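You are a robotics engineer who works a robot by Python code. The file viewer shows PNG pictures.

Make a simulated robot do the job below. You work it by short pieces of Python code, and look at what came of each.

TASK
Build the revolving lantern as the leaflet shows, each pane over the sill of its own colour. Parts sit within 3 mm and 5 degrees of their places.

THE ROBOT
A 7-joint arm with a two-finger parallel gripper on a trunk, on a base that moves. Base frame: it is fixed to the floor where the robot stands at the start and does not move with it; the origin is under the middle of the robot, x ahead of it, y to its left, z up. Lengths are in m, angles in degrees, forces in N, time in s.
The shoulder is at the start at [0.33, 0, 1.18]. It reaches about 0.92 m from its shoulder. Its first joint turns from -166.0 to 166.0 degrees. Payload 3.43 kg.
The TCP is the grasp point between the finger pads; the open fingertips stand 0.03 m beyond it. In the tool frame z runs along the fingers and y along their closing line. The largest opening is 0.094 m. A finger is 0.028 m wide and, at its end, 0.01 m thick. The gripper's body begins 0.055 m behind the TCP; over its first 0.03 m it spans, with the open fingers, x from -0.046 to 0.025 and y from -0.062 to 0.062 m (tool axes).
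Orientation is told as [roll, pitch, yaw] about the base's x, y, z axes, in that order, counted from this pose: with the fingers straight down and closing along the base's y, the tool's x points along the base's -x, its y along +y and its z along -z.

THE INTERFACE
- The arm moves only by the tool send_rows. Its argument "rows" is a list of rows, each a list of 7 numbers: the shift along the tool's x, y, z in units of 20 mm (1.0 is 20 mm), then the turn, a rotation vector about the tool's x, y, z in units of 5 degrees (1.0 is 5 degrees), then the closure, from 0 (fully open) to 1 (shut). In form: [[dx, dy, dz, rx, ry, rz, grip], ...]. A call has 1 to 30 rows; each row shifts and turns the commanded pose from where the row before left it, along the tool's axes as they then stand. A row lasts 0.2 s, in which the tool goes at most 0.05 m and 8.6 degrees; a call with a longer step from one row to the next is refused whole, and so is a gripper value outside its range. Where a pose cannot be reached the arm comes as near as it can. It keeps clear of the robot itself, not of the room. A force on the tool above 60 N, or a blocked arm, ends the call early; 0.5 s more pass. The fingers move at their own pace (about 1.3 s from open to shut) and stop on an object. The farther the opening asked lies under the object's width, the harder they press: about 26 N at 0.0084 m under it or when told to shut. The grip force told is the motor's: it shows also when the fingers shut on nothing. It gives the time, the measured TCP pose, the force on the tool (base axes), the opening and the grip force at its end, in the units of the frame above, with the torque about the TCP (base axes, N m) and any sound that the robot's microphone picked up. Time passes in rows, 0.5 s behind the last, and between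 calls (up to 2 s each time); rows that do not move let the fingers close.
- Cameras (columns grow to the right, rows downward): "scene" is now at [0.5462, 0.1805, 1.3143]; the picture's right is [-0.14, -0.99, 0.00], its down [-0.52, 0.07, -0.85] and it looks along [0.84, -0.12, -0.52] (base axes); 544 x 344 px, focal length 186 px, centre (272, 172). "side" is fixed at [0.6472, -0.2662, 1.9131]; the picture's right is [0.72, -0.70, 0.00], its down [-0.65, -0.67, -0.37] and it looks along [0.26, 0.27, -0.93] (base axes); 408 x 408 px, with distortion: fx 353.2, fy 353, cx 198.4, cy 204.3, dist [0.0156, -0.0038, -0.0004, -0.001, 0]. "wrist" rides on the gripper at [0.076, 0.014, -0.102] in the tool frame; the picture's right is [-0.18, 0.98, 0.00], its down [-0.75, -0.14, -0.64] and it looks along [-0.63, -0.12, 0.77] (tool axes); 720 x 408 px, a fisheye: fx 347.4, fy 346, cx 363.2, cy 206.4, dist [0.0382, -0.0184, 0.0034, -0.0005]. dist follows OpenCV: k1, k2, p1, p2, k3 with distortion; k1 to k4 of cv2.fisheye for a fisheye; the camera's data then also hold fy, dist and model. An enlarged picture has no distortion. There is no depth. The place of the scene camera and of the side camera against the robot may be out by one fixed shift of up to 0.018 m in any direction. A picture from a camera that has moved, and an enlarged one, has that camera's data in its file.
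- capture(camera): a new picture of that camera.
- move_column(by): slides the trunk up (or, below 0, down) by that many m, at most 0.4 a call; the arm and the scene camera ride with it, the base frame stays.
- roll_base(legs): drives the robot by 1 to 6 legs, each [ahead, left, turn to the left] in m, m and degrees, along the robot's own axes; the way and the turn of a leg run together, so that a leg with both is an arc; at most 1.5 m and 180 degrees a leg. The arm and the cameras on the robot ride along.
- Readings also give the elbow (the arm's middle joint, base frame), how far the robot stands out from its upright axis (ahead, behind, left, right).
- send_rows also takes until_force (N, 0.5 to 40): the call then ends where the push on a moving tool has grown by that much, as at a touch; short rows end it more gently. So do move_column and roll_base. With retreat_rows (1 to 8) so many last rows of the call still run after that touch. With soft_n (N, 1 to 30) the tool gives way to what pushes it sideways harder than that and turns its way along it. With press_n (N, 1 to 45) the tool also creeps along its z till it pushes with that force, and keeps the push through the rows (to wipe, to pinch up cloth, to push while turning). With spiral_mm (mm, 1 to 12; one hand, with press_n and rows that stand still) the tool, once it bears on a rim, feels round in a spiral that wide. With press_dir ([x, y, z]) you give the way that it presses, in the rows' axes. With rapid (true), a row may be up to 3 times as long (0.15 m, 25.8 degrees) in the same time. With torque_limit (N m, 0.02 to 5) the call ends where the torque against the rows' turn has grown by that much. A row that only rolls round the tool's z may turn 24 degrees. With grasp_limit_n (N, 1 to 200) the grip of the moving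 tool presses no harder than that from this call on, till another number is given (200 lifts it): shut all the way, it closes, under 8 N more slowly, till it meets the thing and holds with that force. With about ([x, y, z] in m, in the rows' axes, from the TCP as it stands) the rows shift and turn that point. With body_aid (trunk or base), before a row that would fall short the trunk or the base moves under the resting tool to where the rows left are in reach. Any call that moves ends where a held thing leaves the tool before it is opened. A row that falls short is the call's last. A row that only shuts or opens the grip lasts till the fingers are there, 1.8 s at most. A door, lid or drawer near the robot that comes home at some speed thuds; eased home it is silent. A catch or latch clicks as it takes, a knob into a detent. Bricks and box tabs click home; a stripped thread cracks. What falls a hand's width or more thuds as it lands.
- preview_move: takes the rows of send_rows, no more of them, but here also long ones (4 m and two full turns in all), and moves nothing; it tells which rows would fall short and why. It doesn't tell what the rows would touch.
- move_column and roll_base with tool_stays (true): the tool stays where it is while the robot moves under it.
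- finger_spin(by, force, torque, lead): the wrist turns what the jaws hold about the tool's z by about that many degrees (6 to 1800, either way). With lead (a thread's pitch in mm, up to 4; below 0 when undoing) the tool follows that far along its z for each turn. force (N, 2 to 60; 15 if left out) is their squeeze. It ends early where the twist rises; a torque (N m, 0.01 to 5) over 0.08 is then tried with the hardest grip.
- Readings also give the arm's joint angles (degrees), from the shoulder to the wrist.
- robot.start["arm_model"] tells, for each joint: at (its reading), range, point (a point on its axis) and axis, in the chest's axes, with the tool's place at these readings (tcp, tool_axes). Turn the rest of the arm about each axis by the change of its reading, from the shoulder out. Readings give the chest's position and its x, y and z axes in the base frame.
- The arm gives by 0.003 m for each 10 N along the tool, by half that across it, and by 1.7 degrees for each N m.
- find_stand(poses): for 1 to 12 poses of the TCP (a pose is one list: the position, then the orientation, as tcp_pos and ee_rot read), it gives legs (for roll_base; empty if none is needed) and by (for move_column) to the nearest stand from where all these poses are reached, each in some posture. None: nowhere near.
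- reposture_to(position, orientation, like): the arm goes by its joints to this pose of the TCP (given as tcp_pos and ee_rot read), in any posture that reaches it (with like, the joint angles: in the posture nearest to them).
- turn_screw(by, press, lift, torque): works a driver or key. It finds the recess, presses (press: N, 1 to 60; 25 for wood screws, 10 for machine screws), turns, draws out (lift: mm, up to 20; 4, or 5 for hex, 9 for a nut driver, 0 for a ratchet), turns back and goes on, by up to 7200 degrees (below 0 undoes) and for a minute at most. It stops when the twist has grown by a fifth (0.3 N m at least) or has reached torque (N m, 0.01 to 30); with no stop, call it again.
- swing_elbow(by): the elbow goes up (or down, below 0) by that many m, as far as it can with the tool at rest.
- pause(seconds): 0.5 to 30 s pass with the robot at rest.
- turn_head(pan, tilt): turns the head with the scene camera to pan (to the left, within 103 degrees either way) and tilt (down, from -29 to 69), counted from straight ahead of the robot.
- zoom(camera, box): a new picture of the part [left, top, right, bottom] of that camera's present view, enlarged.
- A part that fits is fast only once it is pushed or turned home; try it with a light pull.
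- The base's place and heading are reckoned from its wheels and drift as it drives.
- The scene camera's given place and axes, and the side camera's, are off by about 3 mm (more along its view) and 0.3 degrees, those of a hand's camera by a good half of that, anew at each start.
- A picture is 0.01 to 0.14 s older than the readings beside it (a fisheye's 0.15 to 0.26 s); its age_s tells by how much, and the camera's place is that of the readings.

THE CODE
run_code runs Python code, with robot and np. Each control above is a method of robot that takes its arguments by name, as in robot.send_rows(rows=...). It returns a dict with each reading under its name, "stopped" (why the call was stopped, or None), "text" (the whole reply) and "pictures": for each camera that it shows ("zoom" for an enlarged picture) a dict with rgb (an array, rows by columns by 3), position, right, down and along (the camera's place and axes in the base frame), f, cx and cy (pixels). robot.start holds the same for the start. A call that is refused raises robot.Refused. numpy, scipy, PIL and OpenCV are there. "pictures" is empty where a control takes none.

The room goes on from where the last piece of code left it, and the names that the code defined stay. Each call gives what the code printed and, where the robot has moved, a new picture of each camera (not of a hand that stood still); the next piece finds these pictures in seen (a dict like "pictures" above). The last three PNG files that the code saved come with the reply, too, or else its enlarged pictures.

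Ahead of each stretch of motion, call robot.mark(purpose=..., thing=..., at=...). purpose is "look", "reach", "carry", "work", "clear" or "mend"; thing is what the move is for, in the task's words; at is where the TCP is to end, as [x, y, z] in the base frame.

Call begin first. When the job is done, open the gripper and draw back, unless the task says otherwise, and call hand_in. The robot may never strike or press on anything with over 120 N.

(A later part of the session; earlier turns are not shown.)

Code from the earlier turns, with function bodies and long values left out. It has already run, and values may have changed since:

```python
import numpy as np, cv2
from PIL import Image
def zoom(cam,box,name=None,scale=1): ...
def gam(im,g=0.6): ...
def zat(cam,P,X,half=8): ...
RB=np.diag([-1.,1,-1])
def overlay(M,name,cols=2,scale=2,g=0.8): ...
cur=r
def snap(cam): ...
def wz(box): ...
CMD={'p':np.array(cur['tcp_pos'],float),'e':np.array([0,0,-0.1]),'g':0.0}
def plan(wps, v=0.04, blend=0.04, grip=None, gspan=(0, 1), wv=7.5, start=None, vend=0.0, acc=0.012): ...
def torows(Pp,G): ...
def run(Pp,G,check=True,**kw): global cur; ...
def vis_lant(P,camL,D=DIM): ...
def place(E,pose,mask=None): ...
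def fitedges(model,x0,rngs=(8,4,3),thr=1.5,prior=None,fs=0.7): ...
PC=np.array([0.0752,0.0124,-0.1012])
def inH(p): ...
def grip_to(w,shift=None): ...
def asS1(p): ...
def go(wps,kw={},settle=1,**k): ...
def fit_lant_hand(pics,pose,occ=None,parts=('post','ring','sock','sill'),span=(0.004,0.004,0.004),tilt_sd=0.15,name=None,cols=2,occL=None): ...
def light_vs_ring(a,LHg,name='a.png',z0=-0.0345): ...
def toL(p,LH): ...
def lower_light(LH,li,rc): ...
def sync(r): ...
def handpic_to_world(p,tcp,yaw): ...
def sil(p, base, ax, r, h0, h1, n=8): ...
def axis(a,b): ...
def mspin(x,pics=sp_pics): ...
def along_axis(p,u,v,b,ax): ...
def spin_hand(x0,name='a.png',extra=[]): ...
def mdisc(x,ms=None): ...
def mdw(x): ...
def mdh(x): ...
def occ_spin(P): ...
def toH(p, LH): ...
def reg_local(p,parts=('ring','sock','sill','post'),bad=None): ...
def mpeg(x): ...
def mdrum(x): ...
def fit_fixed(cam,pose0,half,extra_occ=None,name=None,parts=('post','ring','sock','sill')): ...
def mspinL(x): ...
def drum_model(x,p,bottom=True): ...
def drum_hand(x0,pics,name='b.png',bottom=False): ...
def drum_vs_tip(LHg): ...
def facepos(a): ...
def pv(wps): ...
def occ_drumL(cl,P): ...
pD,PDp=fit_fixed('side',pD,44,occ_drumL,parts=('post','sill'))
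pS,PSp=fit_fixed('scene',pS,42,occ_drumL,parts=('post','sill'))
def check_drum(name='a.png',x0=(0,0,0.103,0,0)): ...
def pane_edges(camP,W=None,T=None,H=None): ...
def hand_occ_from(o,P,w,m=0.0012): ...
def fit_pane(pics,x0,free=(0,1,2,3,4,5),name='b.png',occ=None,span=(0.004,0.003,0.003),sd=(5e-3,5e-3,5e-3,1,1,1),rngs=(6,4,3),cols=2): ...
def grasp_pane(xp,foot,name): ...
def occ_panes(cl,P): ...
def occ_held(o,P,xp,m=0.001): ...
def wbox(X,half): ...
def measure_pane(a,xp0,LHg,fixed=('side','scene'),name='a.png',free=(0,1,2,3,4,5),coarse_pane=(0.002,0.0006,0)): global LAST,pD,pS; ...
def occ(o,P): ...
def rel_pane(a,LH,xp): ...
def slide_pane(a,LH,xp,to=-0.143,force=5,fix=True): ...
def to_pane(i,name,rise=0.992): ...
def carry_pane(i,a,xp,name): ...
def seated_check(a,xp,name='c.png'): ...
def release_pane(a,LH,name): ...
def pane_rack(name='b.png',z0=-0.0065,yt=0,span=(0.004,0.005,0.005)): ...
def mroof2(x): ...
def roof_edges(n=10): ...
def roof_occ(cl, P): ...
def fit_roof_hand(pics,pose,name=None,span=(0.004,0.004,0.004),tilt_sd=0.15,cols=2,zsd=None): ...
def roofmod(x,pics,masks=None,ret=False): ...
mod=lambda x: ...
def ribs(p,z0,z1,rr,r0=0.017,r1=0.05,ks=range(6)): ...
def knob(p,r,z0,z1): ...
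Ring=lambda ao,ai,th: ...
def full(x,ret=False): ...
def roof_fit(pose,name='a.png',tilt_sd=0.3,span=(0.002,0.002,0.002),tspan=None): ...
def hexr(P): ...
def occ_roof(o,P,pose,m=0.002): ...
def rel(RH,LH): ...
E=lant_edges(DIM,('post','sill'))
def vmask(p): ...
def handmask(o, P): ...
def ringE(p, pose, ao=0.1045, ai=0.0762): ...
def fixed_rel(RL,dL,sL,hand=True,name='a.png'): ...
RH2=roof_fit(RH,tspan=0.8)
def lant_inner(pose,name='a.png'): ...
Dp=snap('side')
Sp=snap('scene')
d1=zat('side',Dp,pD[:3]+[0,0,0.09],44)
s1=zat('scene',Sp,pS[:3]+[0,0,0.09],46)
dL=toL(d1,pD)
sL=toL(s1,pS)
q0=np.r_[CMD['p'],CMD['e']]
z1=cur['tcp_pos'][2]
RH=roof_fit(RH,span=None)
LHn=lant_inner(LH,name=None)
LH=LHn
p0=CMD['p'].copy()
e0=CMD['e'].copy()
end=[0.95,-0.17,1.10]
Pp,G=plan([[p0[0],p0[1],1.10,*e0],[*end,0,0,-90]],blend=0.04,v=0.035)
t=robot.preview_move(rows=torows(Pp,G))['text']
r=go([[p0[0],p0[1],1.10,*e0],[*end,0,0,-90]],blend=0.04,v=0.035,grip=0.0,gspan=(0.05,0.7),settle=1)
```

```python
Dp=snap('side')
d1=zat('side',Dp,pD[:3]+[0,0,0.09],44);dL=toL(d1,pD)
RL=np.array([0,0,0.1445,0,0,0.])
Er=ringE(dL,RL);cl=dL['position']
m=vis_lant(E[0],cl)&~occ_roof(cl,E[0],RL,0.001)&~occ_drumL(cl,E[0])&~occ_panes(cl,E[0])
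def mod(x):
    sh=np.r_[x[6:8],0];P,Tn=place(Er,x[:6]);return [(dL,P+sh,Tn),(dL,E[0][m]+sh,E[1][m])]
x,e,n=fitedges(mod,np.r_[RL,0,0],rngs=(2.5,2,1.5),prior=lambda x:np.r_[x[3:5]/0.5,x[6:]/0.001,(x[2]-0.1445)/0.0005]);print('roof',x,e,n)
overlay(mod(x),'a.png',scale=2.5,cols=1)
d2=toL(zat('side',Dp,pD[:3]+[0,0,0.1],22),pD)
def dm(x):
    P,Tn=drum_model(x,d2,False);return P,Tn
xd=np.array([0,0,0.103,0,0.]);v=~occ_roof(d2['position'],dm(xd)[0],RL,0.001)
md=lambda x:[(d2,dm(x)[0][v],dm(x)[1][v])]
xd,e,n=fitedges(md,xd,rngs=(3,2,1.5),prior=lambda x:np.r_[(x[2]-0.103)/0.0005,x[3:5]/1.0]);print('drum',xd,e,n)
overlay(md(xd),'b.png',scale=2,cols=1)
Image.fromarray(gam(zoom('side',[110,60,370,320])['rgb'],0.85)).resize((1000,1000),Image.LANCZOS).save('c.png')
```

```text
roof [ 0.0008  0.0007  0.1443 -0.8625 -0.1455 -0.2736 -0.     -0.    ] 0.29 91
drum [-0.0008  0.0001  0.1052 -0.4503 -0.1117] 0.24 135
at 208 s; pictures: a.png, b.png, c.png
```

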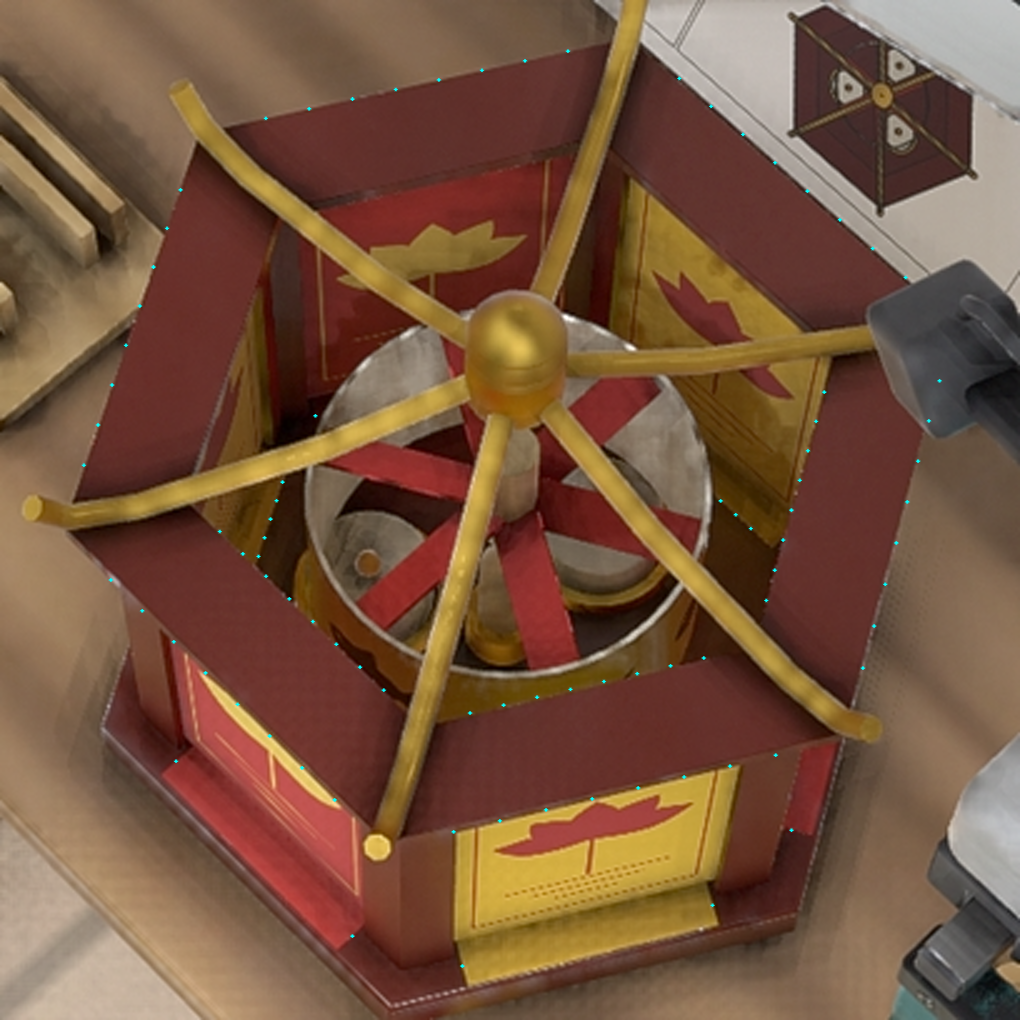

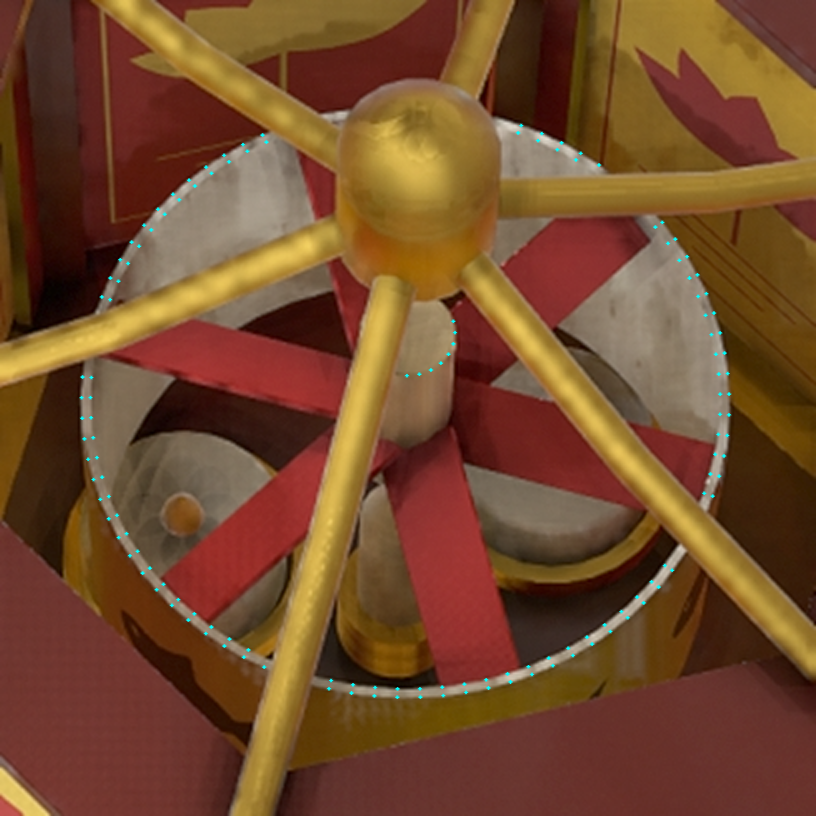

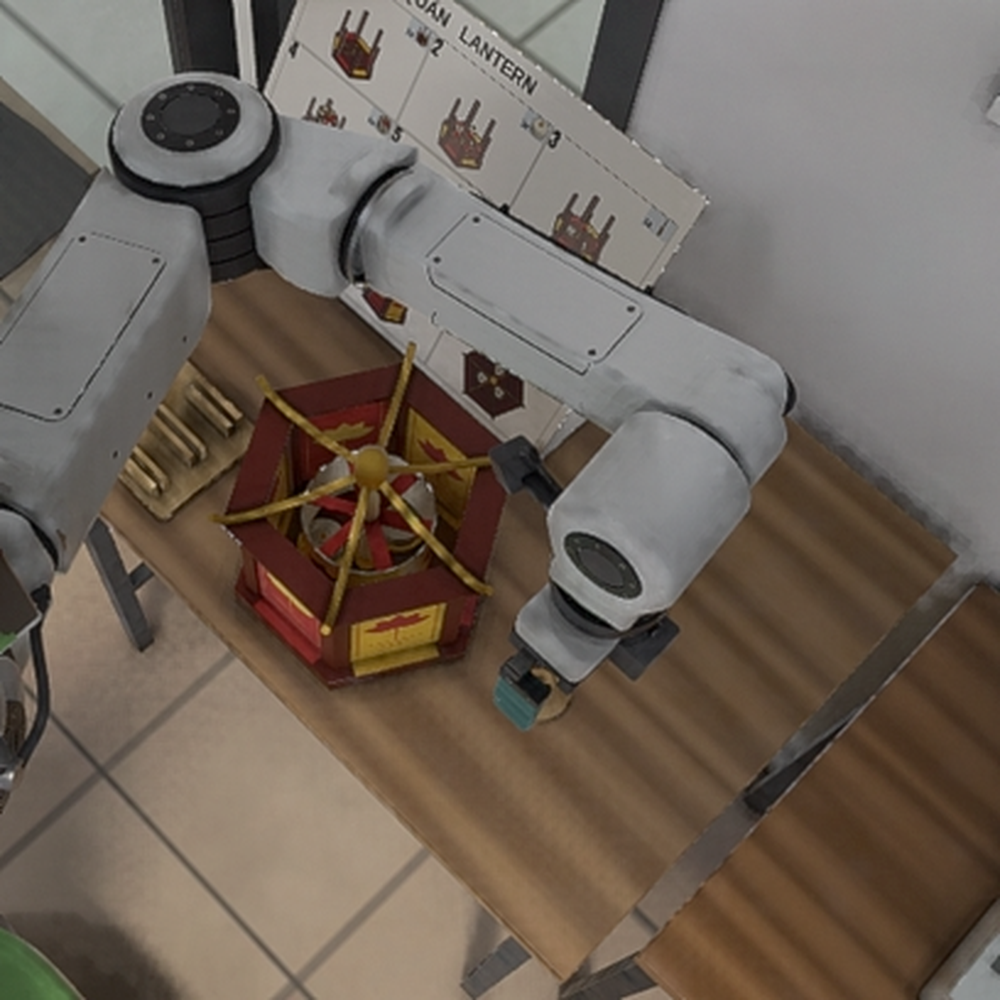

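Request:
hand_in()

```text
Handed in.
```

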